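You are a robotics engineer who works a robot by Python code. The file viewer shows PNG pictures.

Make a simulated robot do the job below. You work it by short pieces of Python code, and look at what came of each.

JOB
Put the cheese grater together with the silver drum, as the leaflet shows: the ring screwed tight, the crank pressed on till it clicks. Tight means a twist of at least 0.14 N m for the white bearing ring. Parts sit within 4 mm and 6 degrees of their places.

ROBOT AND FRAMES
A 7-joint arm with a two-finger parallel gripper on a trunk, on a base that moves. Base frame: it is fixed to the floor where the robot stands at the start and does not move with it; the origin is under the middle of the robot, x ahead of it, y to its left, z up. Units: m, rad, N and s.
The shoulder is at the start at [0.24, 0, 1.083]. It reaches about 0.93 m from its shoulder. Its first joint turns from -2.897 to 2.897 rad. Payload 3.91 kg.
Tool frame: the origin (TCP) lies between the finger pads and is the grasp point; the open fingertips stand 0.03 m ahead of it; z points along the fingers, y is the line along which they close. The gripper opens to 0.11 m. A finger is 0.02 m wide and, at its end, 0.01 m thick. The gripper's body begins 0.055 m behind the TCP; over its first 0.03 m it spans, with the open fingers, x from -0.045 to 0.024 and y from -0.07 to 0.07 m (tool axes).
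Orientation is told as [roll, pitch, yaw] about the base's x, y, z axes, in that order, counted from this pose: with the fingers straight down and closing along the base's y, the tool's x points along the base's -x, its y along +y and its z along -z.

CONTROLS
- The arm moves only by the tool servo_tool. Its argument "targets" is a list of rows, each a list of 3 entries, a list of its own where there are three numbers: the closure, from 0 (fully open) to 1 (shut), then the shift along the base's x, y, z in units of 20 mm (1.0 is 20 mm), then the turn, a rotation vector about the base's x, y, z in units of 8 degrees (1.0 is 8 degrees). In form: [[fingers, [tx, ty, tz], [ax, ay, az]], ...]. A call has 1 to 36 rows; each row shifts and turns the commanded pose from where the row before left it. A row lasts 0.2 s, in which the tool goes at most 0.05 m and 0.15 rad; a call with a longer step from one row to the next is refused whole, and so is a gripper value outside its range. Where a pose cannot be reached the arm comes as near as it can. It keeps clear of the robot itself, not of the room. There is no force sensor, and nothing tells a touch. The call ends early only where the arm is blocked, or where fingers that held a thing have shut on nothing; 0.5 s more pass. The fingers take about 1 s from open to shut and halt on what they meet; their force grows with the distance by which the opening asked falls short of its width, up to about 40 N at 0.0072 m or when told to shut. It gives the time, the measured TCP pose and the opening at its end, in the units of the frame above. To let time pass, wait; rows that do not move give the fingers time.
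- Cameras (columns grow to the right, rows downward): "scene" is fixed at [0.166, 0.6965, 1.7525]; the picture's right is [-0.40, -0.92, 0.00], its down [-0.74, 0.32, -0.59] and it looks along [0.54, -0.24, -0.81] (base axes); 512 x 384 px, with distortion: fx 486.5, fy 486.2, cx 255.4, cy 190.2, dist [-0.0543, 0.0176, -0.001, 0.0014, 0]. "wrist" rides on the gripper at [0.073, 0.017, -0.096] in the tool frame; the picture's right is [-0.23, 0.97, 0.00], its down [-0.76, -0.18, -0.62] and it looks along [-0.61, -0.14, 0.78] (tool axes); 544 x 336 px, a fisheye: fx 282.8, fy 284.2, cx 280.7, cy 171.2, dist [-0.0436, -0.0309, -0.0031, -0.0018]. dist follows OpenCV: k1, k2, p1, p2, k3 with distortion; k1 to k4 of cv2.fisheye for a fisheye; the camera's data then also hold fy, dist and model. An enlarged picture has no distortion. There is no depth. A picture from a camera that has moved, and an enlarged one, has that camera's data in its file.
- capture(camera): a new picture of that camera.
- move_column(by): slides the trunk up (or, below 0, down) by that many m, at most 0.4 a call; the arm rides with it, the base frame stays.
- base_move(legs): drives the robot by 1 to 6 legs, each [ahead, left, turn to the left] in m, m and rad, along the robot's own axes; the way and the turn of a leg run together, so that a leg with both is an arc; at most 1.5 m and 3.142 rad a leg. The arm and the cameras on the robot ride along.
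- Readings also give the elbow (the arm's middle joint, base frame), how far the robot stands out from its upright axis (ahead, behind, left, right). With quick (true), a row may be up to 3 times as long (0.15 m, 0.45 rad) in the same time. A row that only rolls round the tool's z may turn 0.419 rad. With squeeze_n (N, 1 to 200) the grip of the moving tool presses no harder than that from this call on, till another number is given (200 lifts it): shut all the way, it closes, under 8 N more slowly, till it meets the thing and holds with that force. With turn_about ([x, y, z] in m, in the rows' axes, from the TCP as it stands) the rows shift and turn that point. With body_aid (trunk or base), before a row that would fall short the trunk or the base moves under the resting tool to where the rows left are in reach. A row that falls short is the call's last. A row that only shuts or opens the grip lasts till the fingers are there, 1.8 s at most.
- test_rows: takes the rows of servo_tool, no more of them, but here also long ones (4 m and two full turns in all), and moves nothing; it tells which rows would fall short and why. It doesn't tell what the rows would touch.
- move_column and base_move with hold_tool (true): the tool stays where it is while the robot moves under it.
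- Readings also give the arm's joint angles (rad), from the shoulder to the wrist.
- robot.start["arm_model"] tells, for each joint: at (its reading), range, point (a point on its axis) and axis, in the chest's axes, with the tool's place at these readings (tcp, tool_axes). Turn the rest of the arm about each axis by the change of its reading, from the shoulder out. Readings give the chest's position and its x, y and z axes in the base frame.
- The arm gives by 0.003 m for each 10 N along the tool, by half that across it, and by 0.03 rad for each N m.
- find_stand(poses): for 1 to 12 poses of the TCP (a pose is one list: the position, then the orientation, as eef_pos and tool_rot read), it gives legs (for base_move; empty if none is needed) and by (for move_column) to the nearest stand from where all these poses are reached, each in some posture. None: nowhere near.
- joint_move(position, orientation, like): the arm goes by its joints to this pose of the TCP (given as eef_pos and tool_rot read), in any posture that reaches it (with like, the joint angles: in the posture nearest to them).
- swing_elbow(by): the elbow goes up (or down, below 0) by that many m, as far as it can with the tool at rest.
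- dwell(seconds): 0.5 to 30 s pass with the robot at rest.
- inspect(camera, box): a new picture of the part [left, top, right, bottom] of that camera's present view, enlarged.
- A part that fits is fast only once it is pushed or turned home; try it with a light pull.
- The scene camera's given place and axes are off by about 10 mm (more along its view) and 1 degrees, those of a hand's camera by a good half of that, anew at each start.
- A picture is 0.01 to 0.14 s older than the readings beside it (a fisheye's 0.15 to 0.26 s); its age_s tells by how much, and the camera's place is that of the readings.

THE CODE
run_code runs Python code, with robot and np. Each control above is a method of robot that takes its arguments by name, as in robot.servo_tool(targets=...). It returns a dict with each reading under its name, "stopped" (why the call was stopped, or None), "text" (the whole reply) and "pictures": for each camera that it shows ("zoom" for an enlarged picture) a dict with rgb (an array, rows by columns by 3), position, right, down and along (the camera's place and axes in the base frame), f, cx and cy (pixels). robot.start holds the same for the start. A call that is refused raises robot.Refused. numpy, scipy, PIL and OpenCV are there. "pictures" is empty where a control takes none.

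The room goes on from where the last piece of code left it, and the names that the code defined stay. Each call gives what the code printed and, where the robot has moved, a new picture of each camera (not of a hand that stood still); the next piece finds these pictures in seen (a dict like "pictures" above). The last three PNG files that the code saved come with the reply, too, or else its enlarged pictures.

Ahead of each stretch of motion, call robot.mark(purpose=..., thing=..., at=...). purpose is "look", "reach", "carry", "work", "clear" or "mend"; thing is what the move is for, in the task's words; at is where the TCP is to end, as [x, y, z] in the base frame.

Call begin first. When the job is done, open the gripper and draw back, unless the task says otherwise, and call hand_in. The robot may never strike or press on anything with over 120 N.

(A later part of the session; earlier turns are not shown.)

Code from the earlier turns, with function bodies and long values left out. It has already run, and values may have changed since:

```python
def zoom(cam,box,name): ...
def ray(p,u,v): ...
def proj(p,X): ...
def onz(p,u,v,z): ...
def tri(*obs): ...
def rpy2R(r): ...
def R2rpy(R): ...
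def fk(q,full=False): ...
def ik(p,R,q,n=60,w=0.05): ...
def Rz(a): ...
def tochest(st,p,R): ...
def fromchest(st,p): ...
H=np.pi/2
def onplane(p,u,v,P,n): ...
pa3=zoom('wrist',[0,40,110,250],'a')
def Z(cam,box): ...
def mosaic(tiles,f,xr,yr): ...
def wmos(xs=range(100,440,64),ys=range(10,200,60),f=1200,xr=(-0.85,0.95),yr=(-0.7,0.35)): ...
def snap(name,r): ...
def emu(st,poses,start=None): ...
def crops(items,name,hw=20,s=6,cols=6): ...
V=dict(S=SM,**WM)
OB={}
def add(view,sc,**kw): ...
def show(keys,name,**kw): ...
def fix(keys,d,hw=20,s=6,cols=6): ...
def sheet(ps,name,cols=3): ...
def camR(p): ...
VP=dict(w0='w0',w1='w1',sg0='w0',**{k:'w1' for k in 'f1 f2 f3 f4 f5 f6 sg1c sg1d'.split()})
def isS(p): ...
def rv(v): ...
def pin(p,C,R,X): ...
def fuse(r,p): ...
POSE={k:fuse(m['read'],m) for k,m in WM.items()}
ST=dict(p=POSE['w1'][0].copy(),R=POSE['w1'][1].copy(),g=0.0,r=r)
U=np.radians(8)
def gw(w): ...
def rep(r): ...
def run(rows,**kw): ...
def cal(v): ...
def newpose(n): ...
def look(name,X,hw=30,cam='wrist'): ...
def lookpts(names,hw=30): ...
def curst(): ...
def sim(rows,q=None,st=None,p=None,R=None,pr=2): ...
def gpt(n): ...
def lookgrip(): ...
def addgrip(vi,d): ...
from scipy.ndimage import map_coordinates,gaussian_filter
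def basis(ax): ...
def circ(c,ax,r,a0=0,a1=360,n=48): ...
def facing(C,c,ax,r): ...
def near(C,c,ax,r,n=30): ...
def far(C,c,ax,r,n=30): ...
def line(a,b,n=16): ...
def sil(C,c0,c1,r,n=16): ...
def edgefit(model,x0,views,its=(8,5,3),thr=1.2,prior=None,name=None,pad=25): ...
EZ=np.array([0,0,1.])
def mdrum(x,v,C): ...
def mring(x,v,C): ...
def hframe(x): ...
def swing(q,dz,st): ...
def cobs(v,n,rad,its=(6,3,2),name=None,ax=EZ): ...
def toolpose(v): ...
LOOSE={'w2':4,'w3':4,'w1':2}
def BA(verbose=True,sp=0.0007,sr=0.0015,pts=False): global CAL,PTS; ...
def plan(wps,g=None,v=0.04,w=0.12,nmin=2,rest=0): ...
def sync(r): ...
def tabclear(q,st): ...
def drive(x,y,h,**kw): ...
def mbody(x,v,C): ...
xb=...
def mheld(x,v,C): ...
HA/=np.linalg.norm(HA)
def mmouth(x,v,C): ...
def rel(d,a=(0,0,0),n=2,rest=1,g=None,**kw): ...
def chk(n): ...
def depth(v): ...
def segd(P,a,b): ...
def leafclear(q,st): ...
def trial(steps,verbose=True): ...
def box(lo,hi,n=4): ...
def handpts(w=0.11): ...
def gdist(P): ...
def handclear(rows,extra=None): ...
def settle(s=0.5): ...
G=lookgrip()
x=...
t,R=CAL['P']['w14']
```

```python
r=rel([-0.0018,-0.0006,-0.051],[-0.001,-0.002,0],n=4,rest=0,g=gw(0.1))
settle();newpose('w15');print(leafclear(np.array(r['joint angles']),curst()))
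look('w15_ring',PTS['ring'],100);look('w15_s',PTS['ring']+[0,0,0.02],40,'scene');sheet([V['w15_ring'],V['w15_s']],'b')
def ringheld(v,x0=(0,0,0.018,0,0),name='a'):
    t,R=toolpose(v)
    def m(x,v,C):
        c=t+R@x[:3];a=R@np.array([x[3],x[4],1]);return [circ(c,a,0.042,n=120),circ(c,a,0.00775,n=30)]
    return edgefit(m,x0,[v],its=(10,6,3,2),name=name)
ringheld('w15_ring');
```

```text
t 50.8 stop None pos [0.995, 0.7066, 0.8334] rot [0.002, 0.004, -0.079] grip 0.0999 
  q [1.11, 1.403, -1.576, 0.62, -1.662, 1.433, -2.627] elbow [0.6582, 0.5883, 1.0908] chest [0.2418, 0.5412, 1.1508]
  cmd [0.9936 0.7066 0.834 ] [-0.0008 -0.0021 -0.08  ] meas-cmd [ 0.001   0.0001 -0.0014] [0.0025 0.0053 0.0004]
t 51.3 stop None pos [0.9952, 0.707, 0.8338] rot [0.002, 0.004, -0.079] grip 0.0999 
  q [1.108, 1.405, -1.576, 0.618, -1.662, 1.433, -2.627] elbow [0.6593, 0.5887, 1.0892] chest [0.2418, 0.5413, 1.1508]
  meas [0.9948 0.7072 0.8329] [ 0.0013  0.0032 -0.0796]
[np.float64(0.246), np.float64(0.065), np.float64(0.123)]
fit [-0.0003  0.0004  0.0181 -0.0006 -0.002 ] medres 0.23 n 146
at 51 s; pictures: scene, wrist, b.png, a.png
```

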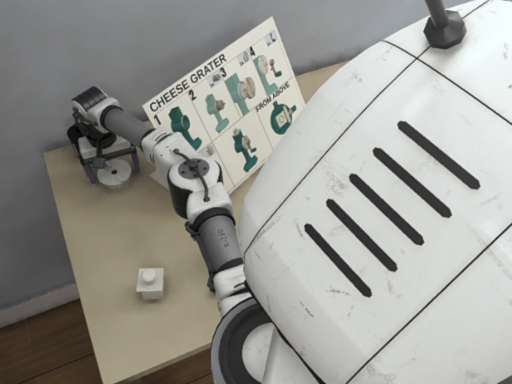

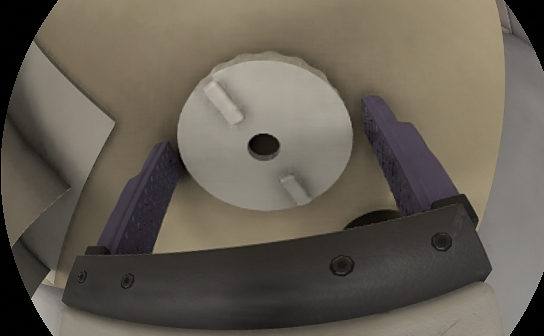

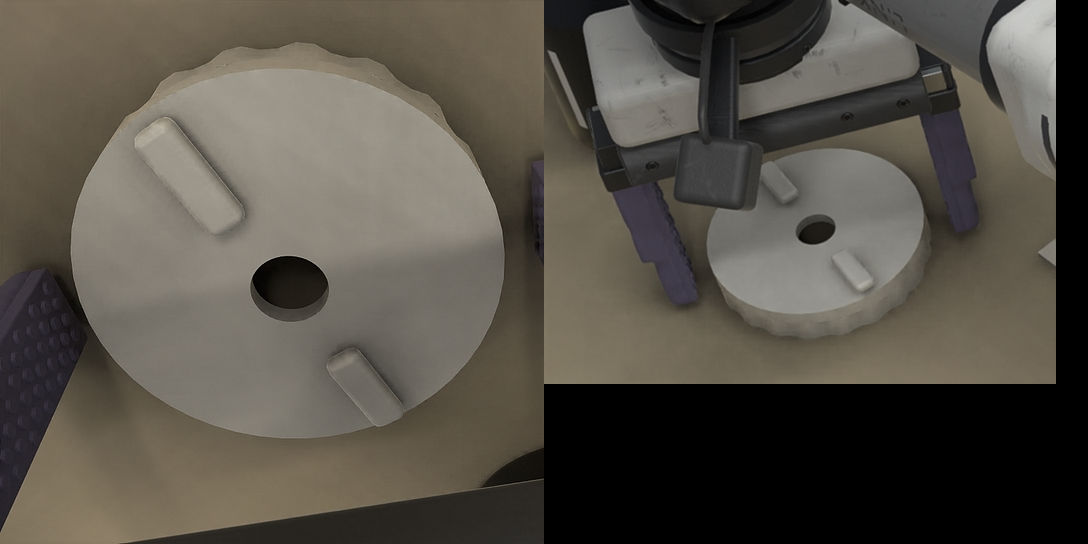

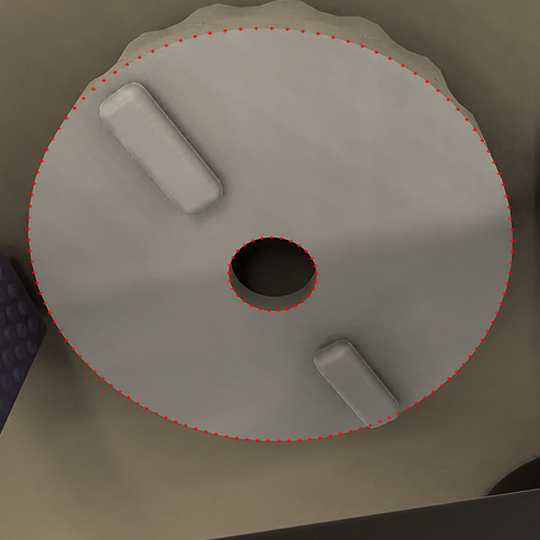

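```python
r=run([[1,[0,0,0],[0,0,0]]],squeeze_n=18)
back1=[([0.993,0.71,0.89],None),([0.95,0.74,0.99],None),([0.84,0.71,1.12],[0.12,-0.1,-0.1]),([0.76,0.57,1.15],[0.35,-0.28,-0.1])]
back2=[([0.70,0.36,1.15],[0.65,-0.1,0]),([0.668,0.25,1.05],[1.25,0,0]),([0.662,0.25,0.965],[H,0,0]),([0.662,0.28,0.949],[H,0,0])]
tocrank=[([0.662,0.27,0.95],None),([0.64,0.28,1.05],[1.1,0,0]),([0.60,0.42,1.14],[0.4,0,0]),([0.60,0.57,1.05],[0,0,0]),([0.60,0.588,0.834],[0,0,0])]
fromcrank=tocrank[::-1][1:];fromcrank[-1]=(fromcrank[-1][0],[H,0,0])
topush=tocrank[:3]+[([0.65,0.69,1.05],[0,0,-0.36]),([0.655,0.714,0.886],[0,0,-0.36])]
tochute=[([0.655,0.69,1.05],None),([0.66,0.5,1.17],[0,0,0]),([0.662,0.394,1.17],[0,0,0]),([0.662,0.394,1.07],None)]
for Wst in [(0.03,0.15,-0.25),(-0.05,0.15,0.0),(-0.08,0.2,0.1),(-0.08,0.12,0.2),(-0.12,0.2,0.2)]:
    print(Wst);trial([('go',back1),('hold',Wst),('go',back2),('go',[([0.662,0.33,0.949],None)]),('go',tocrank),('go',fromcrank),('go',topush),('go',tochute)])
```

```text
t 52.9 stop None pos [0.9952, 0.7071, 0.8338] rot [0.002, 0.004, -0.079] grip 0.0831 
  q [1.108, 1.405, -1.576, 0.618, -1.662, 1.433, -2.627] elbow [0.6593, 0.5887, 1.0892] chest [0.2418, 0.5413, 1.1508]
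  cmd [0.9936 0.7066 0.834 ] [-0.0008 -0.0021 -0.08  ] meas-cmd [ 0.0012  0.0006 -0.001 ] [0.0025 0.0051 0.0004]
(0.03, 0.15, -0.25)
go [0.76 0.57 1.15] [ 0.35 -0.28 -0.1 ] q [ 2.1   1.53 -1.03  1.98 -1.38  1.64 -2.26] elb [0.47 0.3  1.15] clear tab,grater,leaf [0.255 0.153 0.249 0.063 0.12 ] err 0.0
hold [0.76 0.57 1.15] [ 0.35 -0.28 -0.1 ] q [-0.37  1.9  -1.52  1.22 -1.5   1.34 -1.71] elb [0.6  0.17 1.27] clear tab,grater,leaf [0.355 0.192 0.502 0.365 0.187] err 0.0
go [0.662 0.28  0.949] [1.57 0.   0.  ] q [ 1.02  0.57 -1.56  2.   -1.16  1.07 -2.72] elb [ 0.35 -0.08  0.85] clear tab,grater,leaf [0.092 0.269 0.53  0.372 0.195] err 0.0
go [0.662 0.33  0.949] [1.57 0.   0.  ] q [ 0.89  0.56 -1.55  2.   -1.23  0.97 -2.69] elb [ 0.37 -0.07  0.85] clear tab,grater,leaf [0.087 0.224 0.734 0.454 0.288] err 0.0
go [0.6   0.588 0.834] [-0.  0. -0.] q [-0.58  1.56 -1.86  1.32 -1.51  1.29 -1.49] elb [0.59 0.24 1.14] clear tab,grater,leaf [0.089 0.053 0.461 0.273 0.192] err 0.0
go [0.662 0.27  0.95 ] [ 1.57  0.   -0.  ] q [ 1.04  0.59 -1.57  2.   -1.13  1.07 -2.74] elb [ 0.35 -0.09  0.85] clear tab,grater,leaf [0.096 0.065 0.462 0.282 0.196] err 0.0
go [0.655 0.714 0.886] [-0.    0.   -0.36] q [-1.21  1.5  -1.81  0.09 -1.34  1.48 -1.73] elb [0.44 0.4  1.12] clear tab,grater,leaf [0.097 0.151 0.481 0.277 0.217] err 0.017
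go [0.662 0.394 1.07 ] [ 0.  0. -0.] q [ 0.01  1.93 -1.55  1.75 -1.22  1.53 -1.66] elb [0.6  0.04 1.28] clear tab,grater,leaf [0.307 0.157 0.485 0.283 0.221] err 0.016
(-0.05, 0.15, 0.0)
go [0.76 0.57 1.15] [ 0.35 -0.28 -0.1 ] q [ 2.1   1.53 -1.03  1.98 -1.38  1.64 -2.26] elb [0.47 0.3  1.15] clear tab,grater,leaf [0.255 0.153 0.249 0.063 0.12 ] err 0.0
hold [0.76 0.57 1.15] [ 0.35 -0.28 -0.1 ] q [-0.03  1.84 -1.46  1.11 -1.53  1.37 -1.91] elb [0.53 0.19 1.25] clear tab,grater,leaf [0.355 0.192 0.519 0.365 0.187] err 0.0
go [0.662 0.28  0.949] [1.57 0.   0.  ] q [ 1.07  0.63 -1.27  1.74 -1.06  1.24 -2.81] elb [ 0.33 -0.03  0.87] clear tab,grater,leaf [0.107 0.255 0.564 0.372 0.195] err 0.0
go [0.662 0.33  0.949] [1.57 0.   0.  ] q [ 0.98  0.62 -1.28  1.76 -1.1   1.14 -2.79] elb [ 0.34 -0.01  0.86] clear tab,grater,leaf [0.103 0.224 0.718 0.454 0.288] err 0.0
go [0.6   0.588 0.834] [-0.  0. -0.] q [-0.16  1.53 -1.81  1.33 -1.56  1.33 -1.65] elb [0.54 0.24 1.13] clear tab,grater,leaf [0.105 0.064 0.497 0.273 0.192] err 0.0
go [0.662 0.27  0.95 ] [ 1.57  0.   -0.  ] q [ 1.09  0.64 -1.28  1.73 -1.03  1.24 -2.82] elb [ 0.32 -0.03  0.87] clear tab,grater,leaf [0.109 0.073 0.503 0.282 0.196] err 0.0
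go [0.655 0.714 0.886] [-0.    0.   -0.36] q [-0.8   1.5  -1.76  0.15 -1.39  1.47 -1.82] elb [0.41 0.43 1.12] clear tab,grater,leaf [0.111 0.172 0.494 0.278 0.22 ] err 0.01
go [0.662 0.394 1.07 ] [ 0.  0. -0.] q [-2.86  0.5  -1.18  0.03 -0.82  1.7  -3.  ] elb [0.   0.17 0.84] clear tab,grater,leaf [0.308 0.178 0.498 0.283 0.224] err 1.202
(-0.08, 0.2, 0.1)
go [0.76 0.57 1.15] [ 0.35 -0.28 -0.1 ] q [ 2.1   1.53 -1.03  1.98 -1.38  1.64 -2.26] elb [0.47 0.3  1.15] clear tab,grater,leaf [0.255 0.153 0.249 0.063 0.12 ] err 0.0
hold [0.76 0.57 1.15] [ 0.35 -0.28 -0.1 ] q [ 0.23  1.81 -1.4   1.18 -1.52  1.38 -2.  ] elb [0.51 0.21 1.24] clear tab,grater,leaf [0.355 0.192 0.519 0.365 0.187] err 0.0
go [0.662 0.28  0.949] [1.57 0.   0.  ] q [ 1.14  0.7  -1.15  1.56 -0.96  1.39 -2.88] elb [0.31 0.03 0.89] clear tab,grater,leaf [0.118 0.25  0.578 0.372 0.195] err 0.0
go [0.662 0.33  0.949] [1.57 0.   0.  ] q [ 1.09  0.68 -1.17  1.6  -1.    1.29 -2.86] elb [0.32 0.04 0.88] clear tab,grater,leaf [0.115 0.224 0.692 0.454 0.288] err 0.0
go [0.6   0.588 0.834] [-0.  0. -0.] q [ 0.13  1.52 -1.8   1.46 -1.6   1.33 -1.7 ] elb [0.52 0.25 1.12] clear tab,grater,leaf [0.116 0.07  0.506 0.273 0.192] err 0.0
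go [0.662 0.27  0.95 ] [ 1.57  0.   -0.  ] q [ 1.16  0.72 -1.16  1.55 -0.94  1.4  -2.89] elb [0.31 0.02 0.89] clear tab,grater,leaf [0.121 0.078 0.512 0.282 0.196] err 0.0
go [0.655 0.714 0.886] [-0.    0.   -0.36] q [-0.33  1.55 -1.76  0.71 -1.44  1.43 -1.65] elb [0.47 0.41 1.14] clear tab,grater,leaf [0.123 0.145 0.464 0.276 0.221] err 0.0
go [0.662 0.394 1.07 ] [ 0.  0. -0.] q [ 0.61  1.82 -1.49  1.63 -1.32  1.64 -2.01] elb [0.48 0.08 1.24] clear tab,grater,leaf [0.308 0.15  0.469 0.282 0.224] err 0.0
(-0.08, 0.12, 0.2)
go [0.76 0.57 1.15] [ 0.35 -0.28 -0.1 ] q [ 2.1   1.53 -1.03  1.98 -1.38  1.64 -2.26] elb [0.47 0.3  1.15] clear tab,grater,leaf [0.255 0.153 0.249 0.063 0.12 ] err 0.0
hold [0.76 0.57 1.15] [ 0.35 -0.28 -0.1 ] q [ 0.16  1.81 -1.43  0.99 -1.55  1.39 -2.03] elb [0.5  0.22 1.24] clear tab,grater,leaf [0.355 0.192 0.519 0.365 0.187] err 0.0
go [0.662 0.28  0.949] [1.57 0.   0.  ] q [ 1.16  0.67 -1.15  1.6  -1.02  1.29 -2.85] elb [ 0.32 -0.01  0.88] clear tab,grater,leaf [0.114 0.249 0.58  0.372 0.195] err 0.0
go [0.662 0.33  0.949] [1.57 0.   0.  ] q [ 1.08  0.66 -1.17  1.62 -1.06  1.19 -2.83] elb [0.33 0.01 0.88] clear tab,grater,leaf [0.111 0.224 0.711 0.454 0.288] err 0.0
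go [0.6   0.588 0.834] [-0.  0. -0.] q [ 0.07  1.49 -1.77  1.27 -1.59  1.36 -1.74] elb [0.51 0.25 1.12] clear tab,grater,leaf [0.112 0.072 0.509 0.273 0.192] err 0.0
go [0.662 0.27  0.95 ] [ 1.57  0.   -0.  ] q [ 1.18  0.69 -1.16  1.59 -1.    1.3  -2.86] elb [ 0.32 -0.01  0.88] clear tab,grater,leaf [0.116 0.08  0.514 0.282 0.196] err 0.0
go [0.655 0.714 0.886] [-0.    0.   -0.36] q [-0.56  1.5  -1.73  0.15 -1.43  1.48 -1.88] elb [0.39 0.44 1.12] clear tab,grater,leaf [0.118 0.183 0.51  0.281 0.22 ] err 0.02
go [0.662 0.394 1.07 ] [ 0.  0. -0.] q [-2.86  1.2  -2.31  0.03 -1.99  1.69 -3.  ] elb [-0.17  0.17  1.  ] clear tab,grater,leaf [0.308 0.188 0.514 0.287 0.224] err 1.249
(-0.12, 0.2, 0.2)
go [0.76 0.57 1.15] [ 0.35 -0.28 -0.1 ] q [ 2.1   1.53 -1.03  1.98 -1.38  1.64 -2.26] elb [0.47 0.3  1.15] clear tab,grater,leaf [0.255 0.153 0.249 0.063 0.12 ] err 0.0
hold [0.76 0.57 1.15] [ 0.35 -0.28 -0.1 ] q [ 0.3   1.79 -1.39  1.   -1.53  1.4  -2.16] elb [0.47 0.25 1.24] clear tab,grater,leaf [0.355 0.192 0.519 0.365 0.187] err 0.0
go [0.662 0.28  0.949] [1.57 0.   0.  ] q [ 1.11  0.79 -1.05  1.34 -0.92  1.45 -2.95] elb [0.3  0.05 0.91] clear tab,grater,leaf [0.131 0.248 0.598 0.372 0.195] err 0.0
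go [0.662 0.33  0.949] [1.57 0.   0.  ] q [ 1.07  0.76 -1.07  1.4  -0.95  1.36 -2.93] elb [0.31 0.07 0.9 ] clear tab,grater,leaf [0.127 0.224 0.683 0.454 0.288] err 0.0
go [0.6   0.588 0.834] [-0.  0. -0.] q [ 0.27  1.48 -1.76  1.37 -1.62  1.37 -1.83] elb [0.47 0.26 1.11] clear tab,grater,leaf [0.128 0.083 0.522 0.273 0.192] err 0.0
go [0.662 0.27  0.95 ] [ 1.57  0.   -0.  ] q [ 1.13  0.8  -1.06  1.33 -0.9   1.47 -2.96] elb [0.3  0.05 0.91] clear tab,grater,leaf [0.133 0.089 0.527 0.282 0.196] err 0.0
go [0.655 0.714 0.886] [-0.    0.   -0.36] q [-0.27  1.52 -1.71  0.49 -1.48  1.46 -1.83] elb [0.42 0.44 1.13] clear tab,grater,leaf [0.135 0.176 0.491 0.276 0.221] err 0.0
go [0.662 0.394 1.07 ] [ 0.  0. -0.] q [ 0.7   1.79 -1.49  1.48 -1.36  1.67 -2.14] elb [0.44 0.11 1.23] clear tab,grater,leaf [0.308 0.179 0.494 0.282 0.224] err 0.0
at 53 s; pictures: scene, wrist
```

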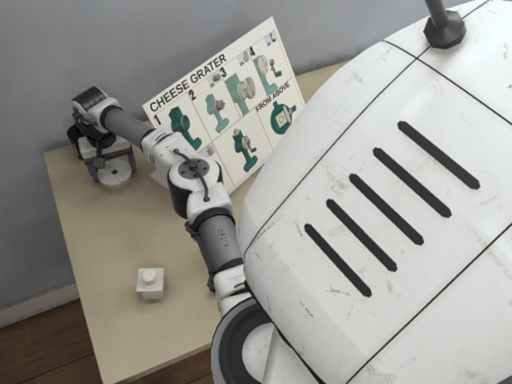

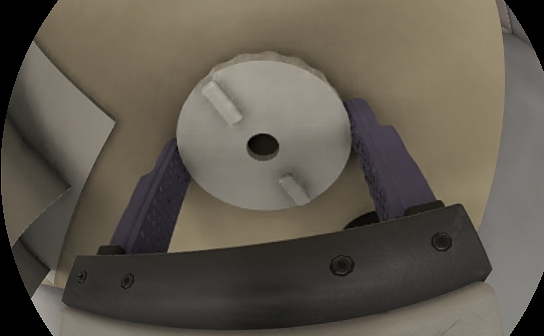

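```python
def Rroll(a): return rv([0,a,0])@rpy2R([H,0,0])
back1=[([0.993,0.712,0.89],None),([0.945,0.745,1.0],None),([0.82,0.74,1.14],[0.3,-0.15,0.0])]
Wst=(-0.09,0.18,0.55)
back2=[([0.655,0.235,1.04],rv([0,0.2,0])@rpy2R([1.15,0,0])),([0.662,0.25,0.96],Rroll(0.25)),([0.662,0.275,0.949],Rroll(0.25))]
fromcrank[-1]=(fromcrank[-1][0],Rroll(0.25))
trial([('go',back1),('ride',Wst),('go',back2),('go',[([0.662,0.33,0.949],None)]),('go',tocrank),('go',fromcrank),('go',topush),('go',tochute)])
RINGP=np.vstack([circ([0,0,0.018],EZ,0.044),circ([0,0,0.034],EZ,0.044)])
rows=plan(back1);handclear(rows,RINGP);print(robot.test_rows(targets=rows)['text'])
p3=dict(pa3);print([onz(p3,*uv,0).round(2) for uv in [(200,2),(300,2),(400,2),(60,2)]])
```

```text
go [0.82 0.74 1.14] [ 0.3  -0.15  0.  ] q [ 1.64  1.66 -1.17  1.71 -1.39  1.62 -2.12] elb [0.59 0.41 1.19] clear tab,grater,leaf [0.254 0.154 0.249 0.064 0.121] err 0.0
ride [0.64  0.231 1.14 ] [ 0.3  -0.15 -0.37] q [ 1.64  1.66 -1.17  1.71 -1.39  1.62 -2.12] elb [0.31 0.   1.19] clear tab,grater,leaf [0.377 0.163 0.399 0.295 0.153] err 0
go [0.662 0.275 0.949] [1.57 0.25 0.  ] q [ 1.51  0.86 -1.06  1.23 -0.84  1.56 -2.76] elb [0.3  0.09 0.93] clear tab,grater,leaf [0.14  0.277 0.678 0.467 0.333] err 0.0
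go [0.662 0.33  0.949] [1.57 0.25 0.  ] q [ 1.48  0.82 -1.08  1.33 -0.88  1.45 -2.73] elb [0.3  0.1  0.92] clear tab,grater,leaf [0.134 0.224 0.665 0.454 0.288] err 0.0
go [0.6   0.588 0.834] [0. 0. 0.] q [ 0.78  1.48 -1.76  1.51 -1.65  1.37 -1.84] elb [0.47 0.26 1.11] clear tab,grater,leaf [0.136 0.084 0.523 0.273 0.192] err 0.0
go [0.662 0.27  0.95 ] [ 1.57  0.25 -0.  ] q [ 1.52  0.87 -1.07  1.22 -0.83  1.56 -2.77] elb [0.3  0.09 0.93] clear tab,grater,leaf [0.142 0.091 0.529 0.282 0.196] err 0.0
go [0.655 0.714 0.886] [ 0.    0.   -0.36] q [ 0.35  1.54 -1.72  0.89 -1.5   1.44 -1.69] elb [0.46 0.41 1.14] clear tab,grater,leaf [0.143 0.152 0.471 0.276 0.221] err 0.0
go [0.662 0.394 1.07 ] [-0.  0. -0.] q [ 1.17  1.77 -1.46  1.53 -1.37  1.69 -2.21] elb [0.42 0.13 1.23] clear tab,grater,leaf [0.308 0.158 0.475 0.282 0.224] err 0.0
hand to grater/leaflet/table
 [[0.32  0.321 0.323 0.322 0.319 0.315 0.309 0.302 0.296 0.29  0.286 0.285]
 [0.063 0.063 0.061 0.051 0.058 0.06  0.063 0.074 0.085 0.102 0.115 0.119]
 [0.016 0.044 0.08  0.114 0.146 0.177 0.206 0.232 0.257 0.278 0.29  0.293]]
every row is in reach
[array([-0.48,  0.2 ,  0.  ]), array([-0.37,  0.67,  0.  ]), array([-0.26,  1.15,  0.  ]), array([-0.64, -0.46,  0.  ])]
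at 53 s; pictures: scene, wrist
```

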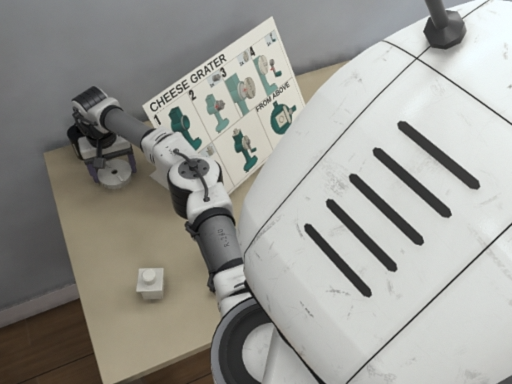

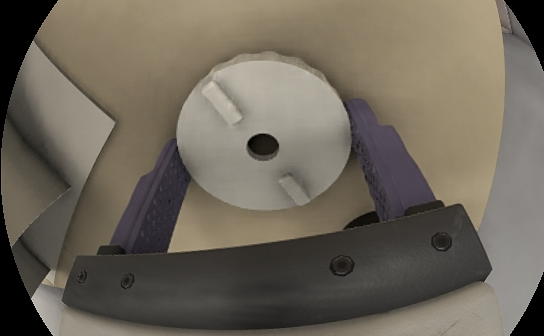

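```python
robot.mark(purpose='carry',thing='white bearing ring',at=[0.662,0.325,0.949])
r=run(rows)
if r['grip_width']>0.08 and not r['stopped']:
    r=drive(*Wst)
    rows=plan(back2);handclear(rows,RINGP);trial([('go',back2)]);print(robot.test_rows(targets=rows)['text'])
```

```text
t 55.8 stop None pos [0.82, 0.7397, 1.1393] rot [0.297, -0.154, 0.006] grip 0.0831 
  q [1.628, 1.639, -1.162, 1.714, -1.412, 1.634, -2.121] elbow [0.5934, 0.4138, 1.1921] chest [0.2433, 0.5412, 1.1517]
  cmd [0.82 0.74 1.14] [ 0.3  -0.15  0.  ] meas-cmd [ 0.0001 -0.0002 -0.0013] [-0.003  -0.002   0.0044]
t 58.5 stop None pos [0.6403, 0.2309, 1.1386] rot [0.296, -0.151, -0.364] grip 0.0831 
  q [1.628, 1.639, -1.162, 1.712, -1.412, 1.632, -2.121] elbow [0.3129, 0.0069, 1.19] chest [0.028, 0.254, 1.1529]
hand to grater/leaflet/table
 [[0.117 0.117 0.115 0.112 0.109 0.104 0.1   0.088 0.076 0.064 0.052 0.042 0.034 0.03  0.023 0.024]
 [0.365 0.365 0.362 0.36  0.358 0.355 0.353 0.351 0.35  0.348 0.345 0.333 0.319 0.306 0.287 0.28 ]
 [0.289 0.282 0.271 0.258 0.245 0.23  0.216 0.201 0.186 0.171 0.154 0.126 0.097 0.077 0.069 0.066]]
go [0.662 0.275 0.949] [ 1.57  0.25 -0.  ] q [ 1.5   0.85 -1.04  1.22 -0.86  1.57 -2.76] elb [0.3  0.09 0.93] clear tab,grater,leaf [0.14  0.276 0.676 0.467 0.333] err 0.0
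every row is in reach
at 58 s; pictures: scene, wrist
```

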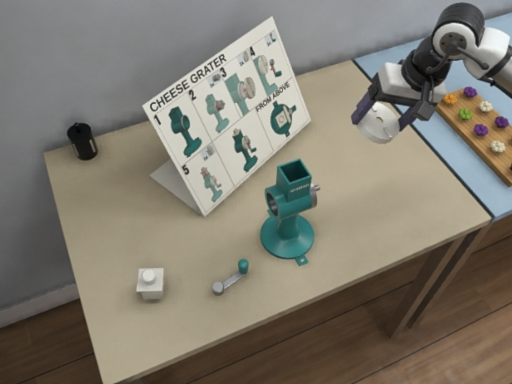

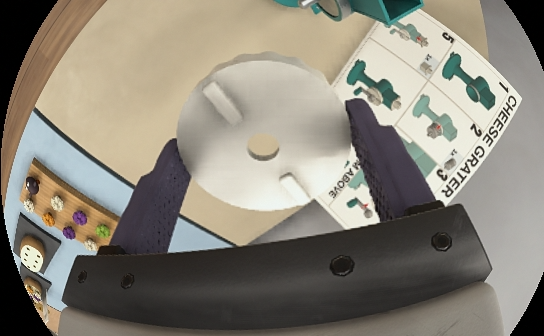

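```python
back2[-1]=([0.662,0.292,0.9495],Rroll(0.25));back2[-2]=([0.662,0.26,0.962],Rroll(0.25))
r=run(plan(back2));settle();newpose('w16')
K=show(lookpts(['screw','screw2','hub','knob']),'a',hw=60,s=3,cols=4)
G=lookgrip()
look('w16_ring',ST['p']+ST['R']@[0.012,0,0.018],112);look('w16_s',[0.662,0.32,0.95],42,'scene');sheet([V['w16_ring'],V['w16_s']],'b')
ringheld('w16_ring',name=None);
```

```text
t 62.0 stop None pos [0.661, 0.2916, 0.9505] rot [1.567, 0.246, 0.0] grip 0.0831 
  q [1.499, 0.838, -1.047, 1.258, -0.871, 1.534, -2.747] elbow [0.2995, 0.0948, 0.9227] chest [0.0273, 0.2538, 1.1516]
  cmd [0.662  0.292  0.9495] [1.5708 0.25   0.    ] meas-cmd [-0.0009 -0.0003  0.0003] [-0.0033 -0.003   0.0002]
t 62.5 stop None pos [0.6611, 0.2915, 0.9507] rot [1.567, 0.244, 0.0] grip 0.0831 
  q [1.497, 0.838, -1.047, 1.258, -0.871, 1.536, -2.747] elbow [0.2995, 0.0948, 0.9227] chest [0.0272, 0.2538, 1.1517]
  meas [0.6612 0.2916 0.95  ] [ 1.5672  0.2459 -0.0005]
fit [-0.0003 -0.0001  0.0182 -0.0004 -0.0013] medres 0.24 n 142
at 63 s; pictures: scene, wrist, a.png, c.png, b.png
```

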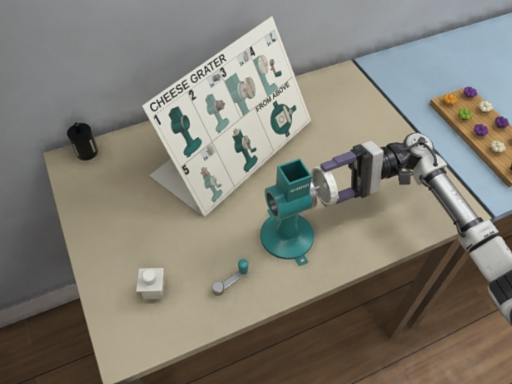

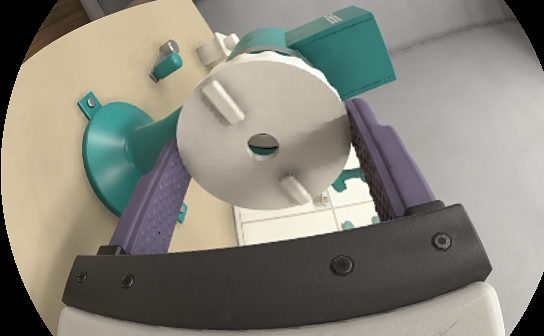

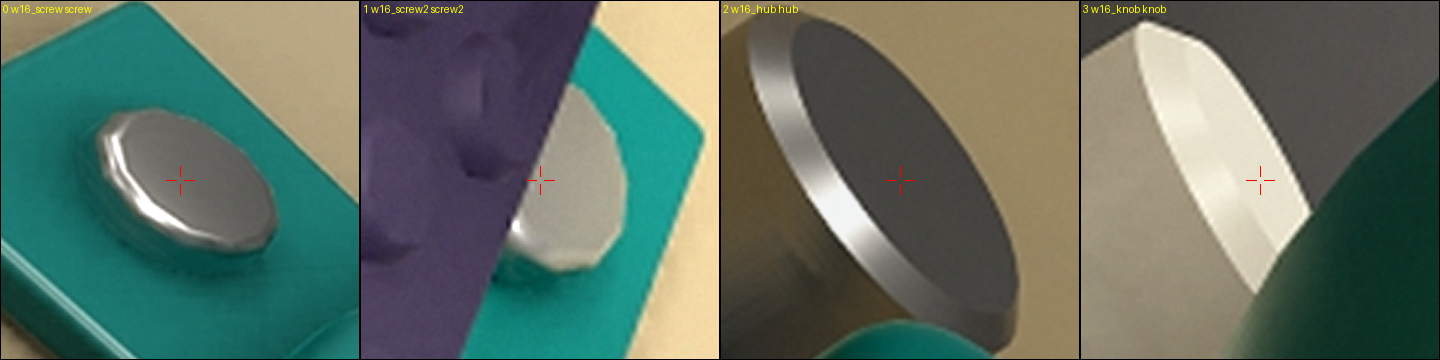

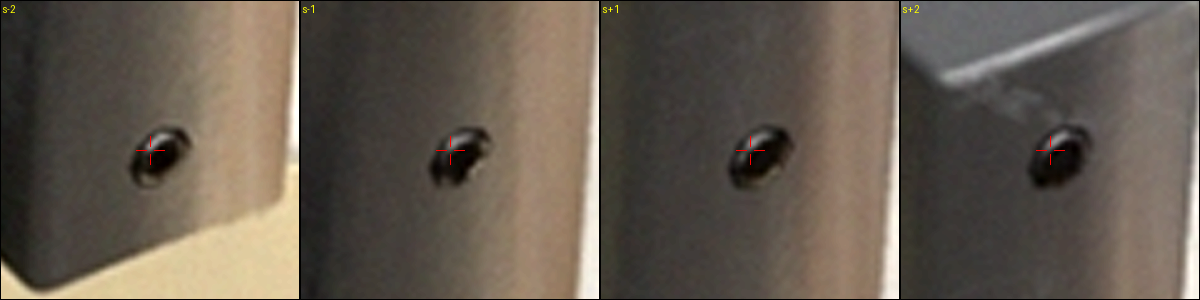

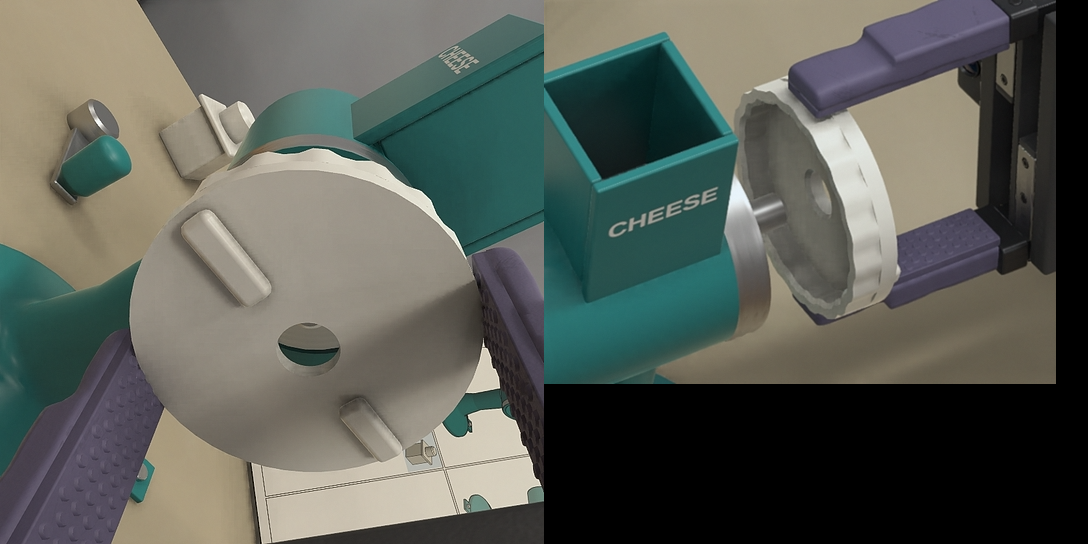

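```python
fix(K,{0:(191,178),1:None,2:(905,170),3:None},hw=60,s=3,cols=4)
addgrip(G,{0:(160,157),1:(460,157),2:(760,157),3:(1060,157)})
cobs('w16_hub','hub',0.011,its=(3,2))
cobs('w11_crank','hub',0.011,its=(4,2))
BA(False,sp=0.0008,sr=0.002)
def mbody2(x,v,C):
    a=np.array([-np.sin(x[3]),np.cos(x[3]),x[11]]);c=np.array(x[:3]);R,L,rb,rl,tl,rt,Lt=x[4:11]
    if v=='w11_body': return [circ(c,a,rt),circ(c,a,rb),circ(c+a*L,a,R,140,220,20)]
    if v=='w7_body': return [circ(c,a,rt,120,270),circ(c,a,rb,130,260),circ(c+a*L,a,R,140,220,20)]
    return mbody(x,v,C)
xb=edgefit(mbody2,xb,['S','w0','w5_body','w6_body','w7_body','w11_body'],its=(6,3,2))
HC=xb[:3].copy()
look('w16_top',[0.63,0.38,0.95],45)
dm=edgefit(lambda x,v,C:[circ(HC+x,HA,xb[9],150,235,40),circ(HC+x+HA*xb[5],HA,xb[4],140,220,30),circ(HC+x+HA*xb[10],HA,xb[4]+0.0005,150,220,30)],[0,0,0],['w16_top'],its=(6,3,2),prior=[1,0.00005,1],name='a')
t,R=CAL['P']['w16'];print('tcp',t,R2rpy(R),'ring',t+R@[-0.0003,-0.0001,0.018],'mouth',HC)
xs=edgefit(lambda x,v,C:[circ(x[:3],HA,0.0041,n=30),near(C,x[:3]+HA*0.002,HA,0.006)]+sil(C,x[:3]+HA*0.002,x[:3]+HA*0.014,0.006) if v!='w11_s' else [near(C,x[:3]+HA*0.002,HA,0.006)]+sil(C,x[:3]+HA*0.002,x[:3]+HA*0.012,0.006),HC-HA*0.027-[0,0,0.001],['w11_body','w11_s'],its=(6,3,2),name='b')
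```

```text
fit [-0.      0.0006  0.011 ] medres 0.22 n 58
    w16_hub hub [ 0.8229 -0.7289]
fit [0.     0.0002 0.011 ] medres 0.26 n 57
    w11_crank hub [0. 0.]
fit [ 0.6618  0.3542  0.9495  0.0035  0.0359  0.0835  0.0306  0.0258  0.0041  0.0361  0.0115 -0.0011] medres 0.38 n 706
fit [ 0.     -0.     -0.0002] medres 0.74 n 85
tcp [0.6609 0.2913 0.9498] [ 1.566   0.2455 -0.0026] ring [0.6611 0.3093 0.9496] mouth [0.6618 0.3542 0.9495]
fit [0.6615 0.3285 0.949 ] medres 0.27 n 145
at 63 s; pictures: a.png, b.png
```

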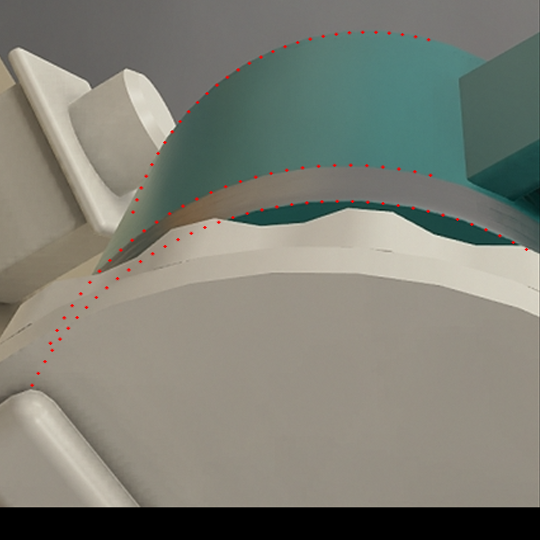

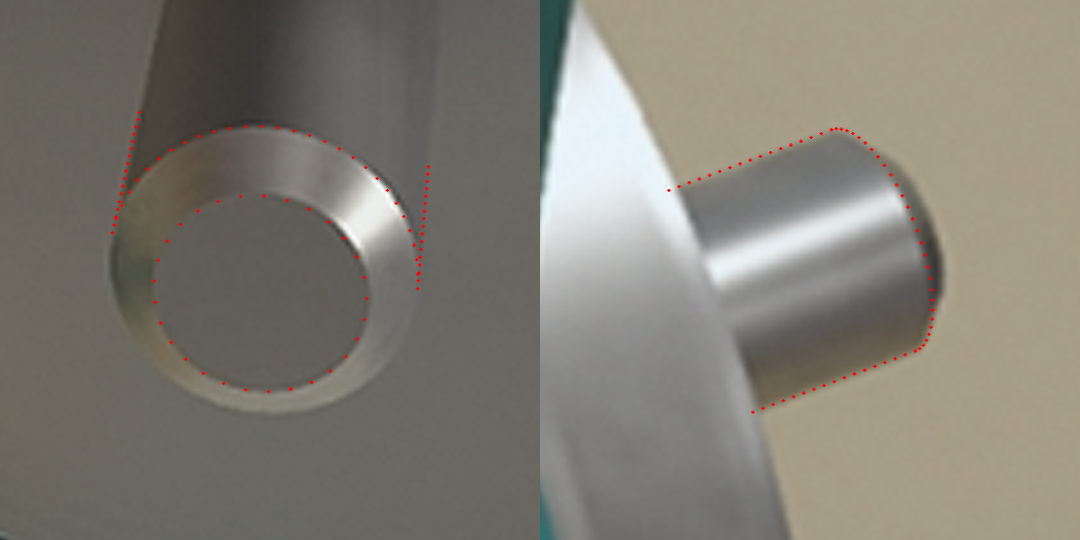

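```python
def locate(n,name='a'):
    # tool pose from the housing's base and chute, seen by the wrist camera
    newpose(n);t,R=POSE[n]
    look(n+'_ring',t+R@[0.012,0,0.018],112);look(n+'_s',[0.662,0.35,0.95],36,'scene')
    x=ringheld(n+'_ring',name=None)
    xs=edgefit(lambda x,v,C:[circ(x[:3],HA,0.042,150,262,50)],t+R@x[:3],[n+'_s'],its=(5,3,2),prior=[1,1,0.00005],name='c')
    sheet([V[n+'_ring'],V[n+'_s']],name);print('ring face y (scene)',xs,'(tool)',t+R@x[:3])
rows=[[1,(np.array(d)/0.02).tolist(),(np.array(a)/U).tolist()] for d,a in [([0.0006,0.006,0],[0.003,0,0.002]),([0.0002,0.008,0],[0.001,0,0.001]),([0,0.007,0],[0,0,0]),([0,0.005,0],[0,0,0]),([0,0.003,0],[0,0,0]),([0,0.0025,0],[0,0,0]),([0,0.002,0],[0,0,0])]]
r=run(rows);settle();locate('w17')
```

```text
t 64.3 stop None pos [0.6613, 0.3244, 0.9493] rot [1.578, 0.25, 0.003] grip 0.0831 
  q [1.47, 0.808, -1.054, 1.307, -0.888, 1.473, -2.726] elbow [0.3028, 0.1067, 0.9164] chest [0.0272, 0.2538, 1.1517]
  cmd [0.6628 0.3255 0.9495] [1.5749 0.25   0.004 ] meas-cmd [-0.0008 -0.001  -0.0007] [ 0.0033  0.0003 -0.0029]
t 64.8 stop None pos [0.6612, 0.3245, 0.9493] rot [1.578, 0.25, 0.001] grip 0.0831 
  q [1.47, 0.808, -1.054, 1.307, -0.888, 1.471, -2.726] elbow [0.3041, 0.1074, 0.915] chest [0.0272, 0.2538, 1.1517]
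  meas [0.662  0.3245 0.9488] [1.5784 0.2503 0.0007]
fit [ 0.     -0.0001  0.0182 -0.0016 -0.0011] medres 0.22 n 133
fit [0.6626 0.3425 0.9488] medres 0.29 n 51
ring face y (scene) [0.6626 0.3425 0.9488] (tool) [0.6619 0.3427 0.9488]
at 65 s; pictures: scene, wrist, c.png, a.png
```

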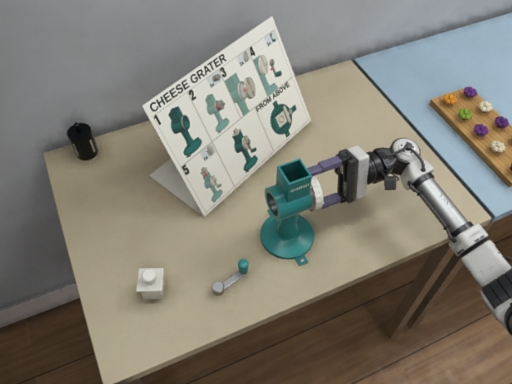

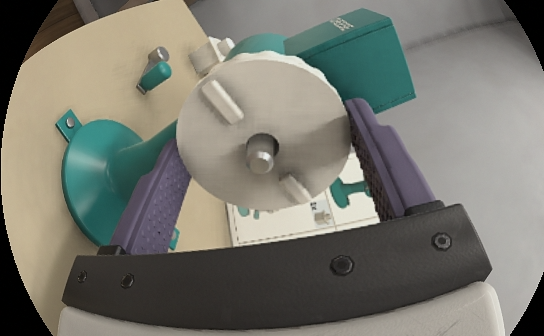

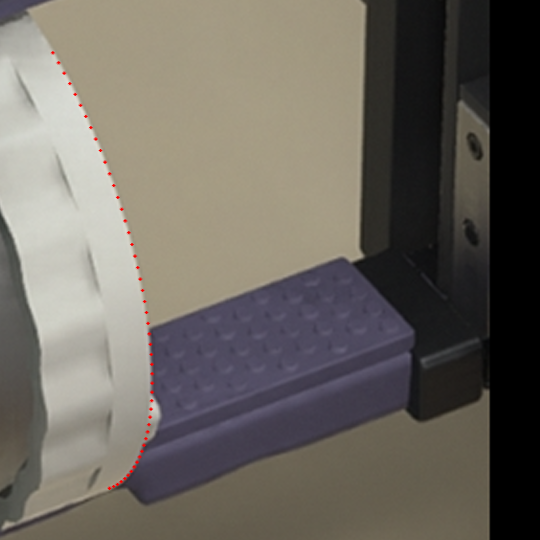

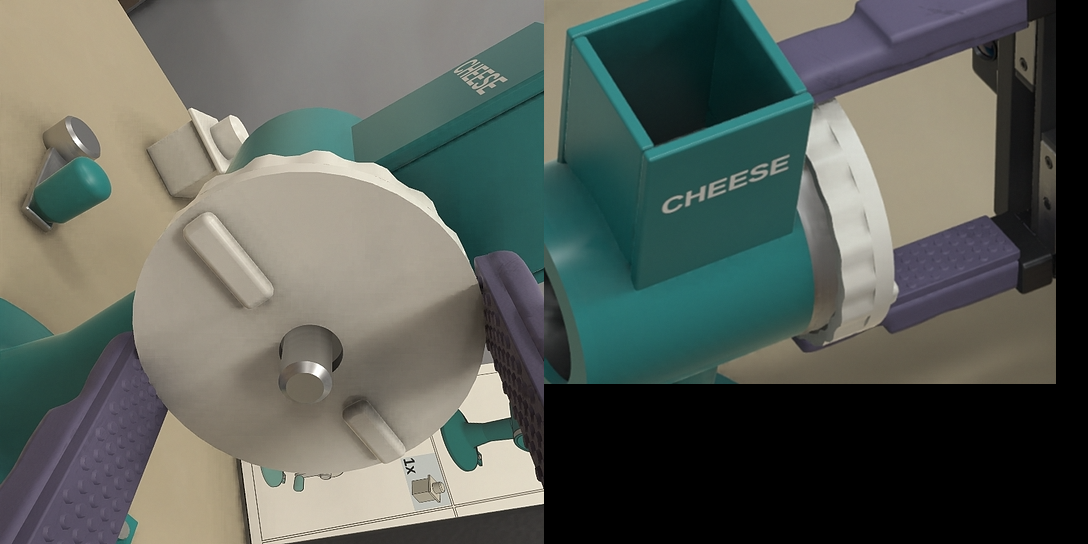

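```python
robot.mark(purpose='work',thing='white bearing ring',at=[0.662,0.332,0.949])
rel([-0.0004,0.0025,0.0002],[-0.004,0,0],n=2,rest=0);settle();locate('w18')
```

```text
t 65.4 stop None pos [0.6622, 0.3256, 0.9502] rot [1.577, 0.25, 0.001] grip 0.0831 
  q [1.47, 0.808, -1.056, 1.311, -0.89, 1.47, -2.724] elbow [0.3041, 0.1074, 0.915] chest [0.0272, 0.2536, 1.1517]
  cmd [0.6624 0.328  0.9497] [1.5708 0.25   0.003 ] meas-cmd [-0.0001 -0.0019 -0.0001] [ 0.0057  0.0007 -0.0025]
t 65.9 stop None pos [0.6622, 0.3256, 0.9502] rot [1.577, 0.25, 0.001] grip 0.0831 
  q [1.468, 0.808, -1.056, 1.309, -0.89, 1.471, -2.726] elbow [0.3041, 0.1074, 0.915] chest [0.0271, 0.2536, 1.1517]
  meas [0.6623 0.326  0.9496] [1.5768 0.2508 0.0025]
fit [ 0.0001 -0.0001  0.0184 -0.0007 -0.0063] medres 0.21 n 140
fit [0.6614 0.3446 0.9497] medres 0.01 n 51
ring face y (scene) [0.6614 0.3446 0.9497] (tool) [0.6622 0.3444 0.9497]
at 66 s; pictures: scene, wrist, c.png, a.png
```

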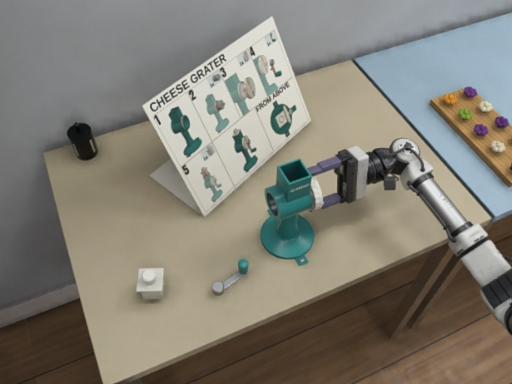

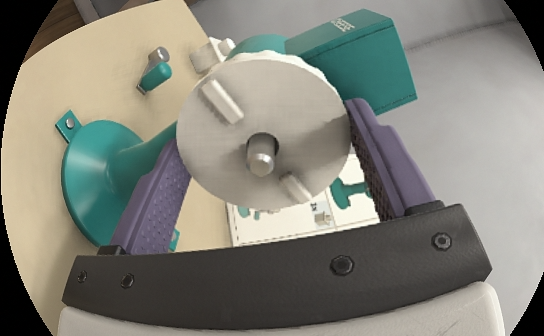

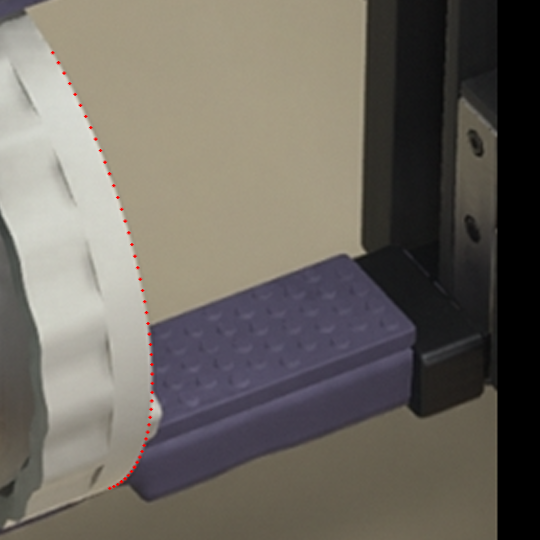

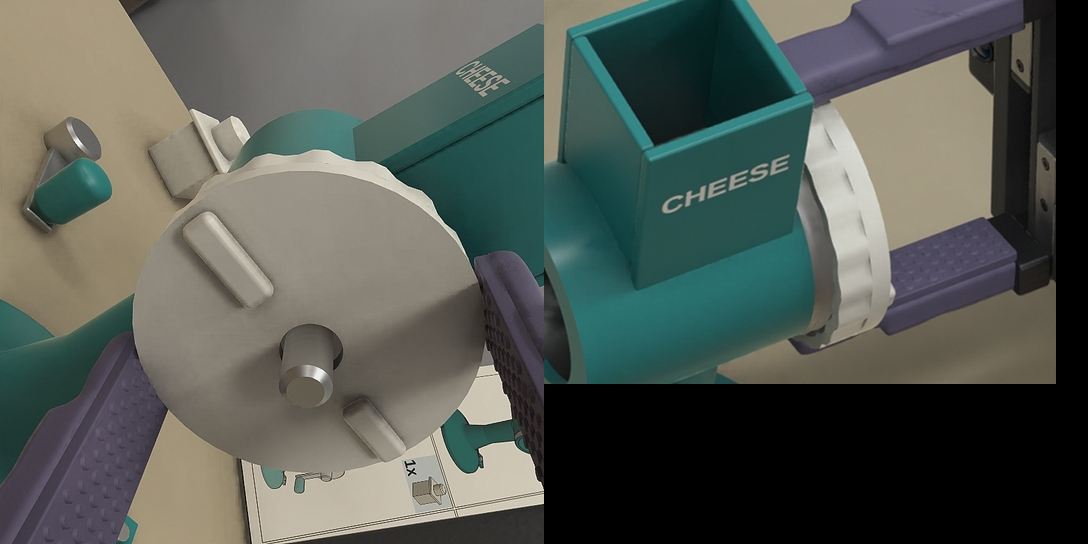

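```python
def lugang(v,x,a0=None):
    t,R=toolpose(v)
    def m(y,v,C):
        o=[]
        for s in(1,-1):
            e=s*np.array([np.cos(y[0]),np.sin(y[0]),0]);n=np.array([-e[1],e[0],0]);c=x[:3]-[0,0,y[2]]
            for k in(1,-1): o.append(t+line(c+e*0.021+n*k*y[1],c+e*0.035+n*k*y[1])@R.T)
        return o
    # coarse angle from an unwrapped picture
    ang=np.radians(np.arange(0,360,0.5));rr=np.linspace(0.022,0.034,12)
    P=np.array([[x[0]+q*np.cos(a),x[1]+q*np.sin(a),x[2]-0.002] for q in rr for a in ang]);uv=proj(cal(v),t+P@R.T)
    I=map_coordinates(gaussian_filter(V[v]['rgb'].mean(2),1),[uv[:,1],uv[:,0]],order=1).reshape(len(rr),-1)
    g=np.abs(np.roll(I,1,1)-np.roll(I,-1,1)).mean(0);g=g[:360]+g[360:];g=gaussian_filter(g,3,mode='wrap');sc=np.roll(g,14)*np.roll(g,-14)
    return sc.argmax()*0.5
LOG=[]
def locate(n,name='a',arc=(150,262)):
    newpose(n);t,R=POSE[n]
    V[n+'_ring']=Z('wrist',[160,30,368,238]);V[n+'_ring']['pose']=n;VP[n+'_ring']=n;look(n+'_s',[0.662,0.35,0.95],36,'scene')
    x=ringheld(n+'_ring',name=None)
    xs=edgefit(lambda y,v,C:[circ([HC[0],y[0],HC[2]],HA,0.042,*arc,70)],[(t+R@x[:3])[1]],[n+'_s'],its=(5,3,2))
    sheet([V[n+'_ring'],V[n+'_s']],name);LOG.append((n,round(xs[0],4),lugang(n+'_ring',x),ST['r']['joint angles'][6]));print('ring face y, lug angle in hand, J7',LOG[-3:])
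def turn(a,dy,step=0.33,g=None,**kw):
    g=ST['g'] if g is None else g
    n=int(np.ceil(abs(a)/step+0.9));w=np.minimum(1,np.minimum((np.arange(n)+1)/1.7,(np.arange(n)[::-1]+0.9)/1.7));w/=w.sum();z=ST['R'][:,2]
    rows=[[g,(z*dy*k/0.02).tolist(),(z*a*k/U).tolist()] for k in w];return rows
locate('w18')
rows=turn(1.6,0.001);print(robot.test_rows(targets=rows)['text']);print(robot.test_rows(targets=turn(5.5,0.003))['text'])
try: run(rows)
except robot.Refused as e: print('refused',e)
else: settle();locate('w19')
```

```text
fit [ 0.0001 -0.0001  0.0184 -0.0006 -0.0059] medres 0.2 n 141
fit [0.3444] medres 0.25 n 67
ring face y, lug angle in hand, J7 [('w18', np.float64(0.3444), np.float64(159.0), -2.726)]
every row is in reach
every row is in reach
t 67.6 stop None pos [0.6614, 0.3271, 0.9501] rot [-1.559, 1.291, -3.131] grip 0.0831 
  q [1.553, 0.976, -1.342, 1.316, -0.644, 1.344, -1.248] elbow [0.3038, 0.0707, 0.9567] chest [0.0272, 0.2537, 1.152]
  cmd [0.6624 0.329  0.9497] [-1.5708  1.2916 -3.1386] meas-cmd [-0.0001 -0.0018 -0.0007] [-0.0033  0.0029 -0.0028]
t 68.1 stop None pos [0.6614, 0.3271, 0.9501] rot [-1.561, 1.288, -3.131] grip 0.0831 
  q [1.553, 0.976, -1.344, 1.316, -0.642, 1.344, -1.246] elbow [0.3038, 0.0707, 0.9567] chest [0.0272, 0.2536, 1.152]
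  meas [0.6622 0.3272 0.949 ] [-1.5599  1.2861 -3.13  ]
fit [ 0.0001 -0.0001  0.0181  0.0035 -0.0021] medres 0.21 n 139
fit [0.3454] medres 0.29 n 43
ring face y, lug angle in hand, J7 [('w18', np.float64(0.3444), np.float64(159.0), -2.726), ('w19', np.float64(0.3454), np.float64(159.5), -1.246)]
at 68 s; pictures: scene, wrist, a.png
```

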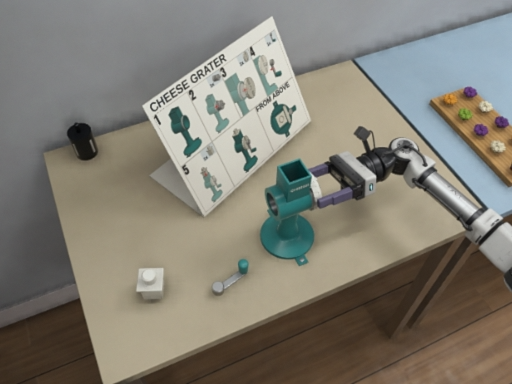

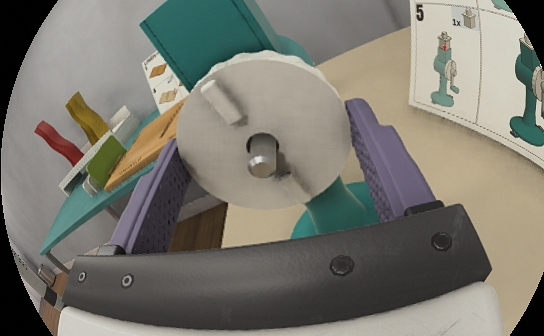

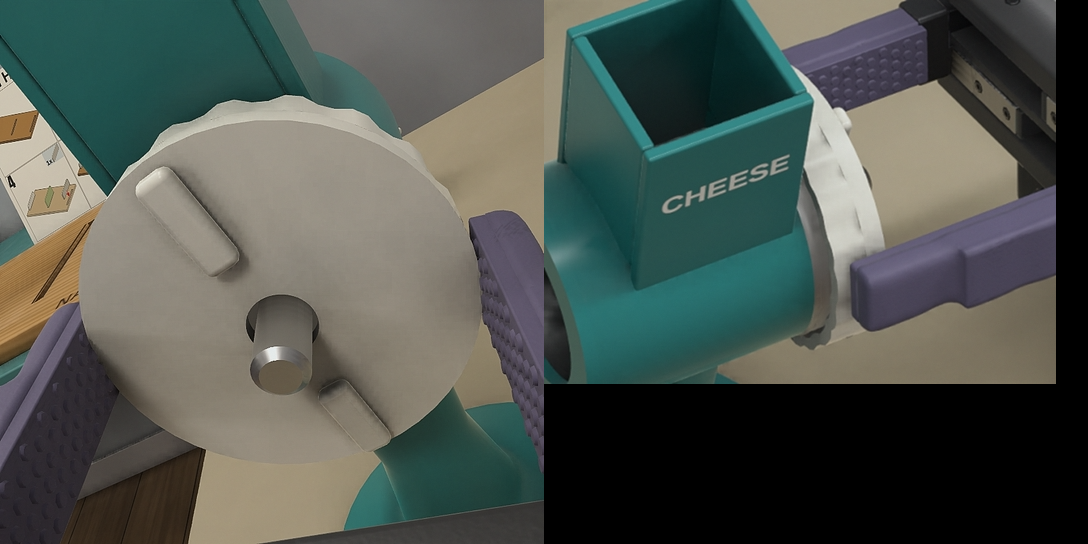

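```python
rows=turn(4.1,0.0025);print(robot.test_rows(targets=rows)['text']);sim(rows,pr=4)
r=run(rows);print(r['text']);settle();locate('w20')
```

```text
every row is in reach
0 [0.662 0.329 0.95 ] [ 1.55  1.   -1.38  1.31 -0.6   1.33 -1.09] elb [0.306 0.066 0.963] 0.0 0.0
4 [0.662 0.33  0.95 ] [ 1.57  1.18 -1.62  1.31 -0.32  1.25 -0.01] elb [0.317 0.042 1.013] 0.0 0.0
8 [0.662 0.331 0.95 ] [ 1.53  1.38 -1.87  1.31  0.01  1.22  1.03] elb [0.336 0.033 1.073] 0.0 0.0
12 [0.662 0.331 0.95 ] [ 1.45  1.56 -2.13  1.31  0.35  1.25  2.07] elb [0.361 0.044 1.13 ] 0.0 0.0
13 [0.662 0.331 0.95 ] [ 1.43  1.58 -2.16  1.31  0.39  1.26  2.21] elb [0.364 0.046 1.137] 0.0 0.0
t 71.4 stop None pos [0.6621, 0.3311, 0.9494] rot [1.568, -0.341, 0.003] grip 0.0831 
  q [1.436, 1.581, -2.152, 1.318, 0.377, 1.255, 2.213] elbow [0.3627, 0.0435, 1.1345] chest [0.0278, 0.2536, 1.1519]
  cmd [0.6624 0.3315 0.9497] [ 1.5708 -0.3332  0.003 ] meas-cmd [-0.0002 -0.0001 -0.0007] [-0.0022 -0.0061 -0.0002]
time_s: 71.4
eef_pos: [0.6621, 0.3311, 0.9494]
tool_rot: [1.568, -0.341, 0.003]
grip_width: 0.0831
joint angles: [1.436, 1.581, -2.152, 1.318, 0.377, 1.255, 2.213]
elbow: [0.3627, 0.0435, 1.1345]
joints allow a turn about the tool's z of: [1.047, -5.934]
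trunk travel left (down, up): [-0.668, 0.015]
robot x, y, heading: [-0.0904, 0.1827, 0.551]
stands out: [0.76, 0.34, 0.34, 0.497]
chest position: [0.0278, 0.2536, 1.1519]
chest axes: [[0.853, 0.5219, -0.0001], [-0.5219, 0.853, 0.0], [0.0001, 0.0, 1.0]]
t 71.9 stop None pos [0.6621, 0.3311, 0.9493] rot [1.571, -0.337, 0.002] grip 0.0827 
  q [1.438, 1.581, -2.152, 1.319, 0.38, 1.253, 2.215] elbow [0.3619, 0.0451, 1.1355] chest [0.0276, 0.2536, 1.1519]
  meas [0.6621 0.331  0.9487] [ 1.5702 -0.3357  0.0013]
fit [ 0.0006 -0.0001  0.0165  0.0016  0.0006] medres 0.23 n 133
fit [0.3473] medres 0.27 n 61
ring face y, lug angle in hand, J7 [('w18', np.float64(0.3444), np.float64(159.0), -2.726), ('w19', np.float64(0.3454), np.float64(159.5), -1.246), ('w20', np.float64(0.3473), np.float64(99.0), 2.215)]
at 72 s; pictures: scene, wrist, a.png
```

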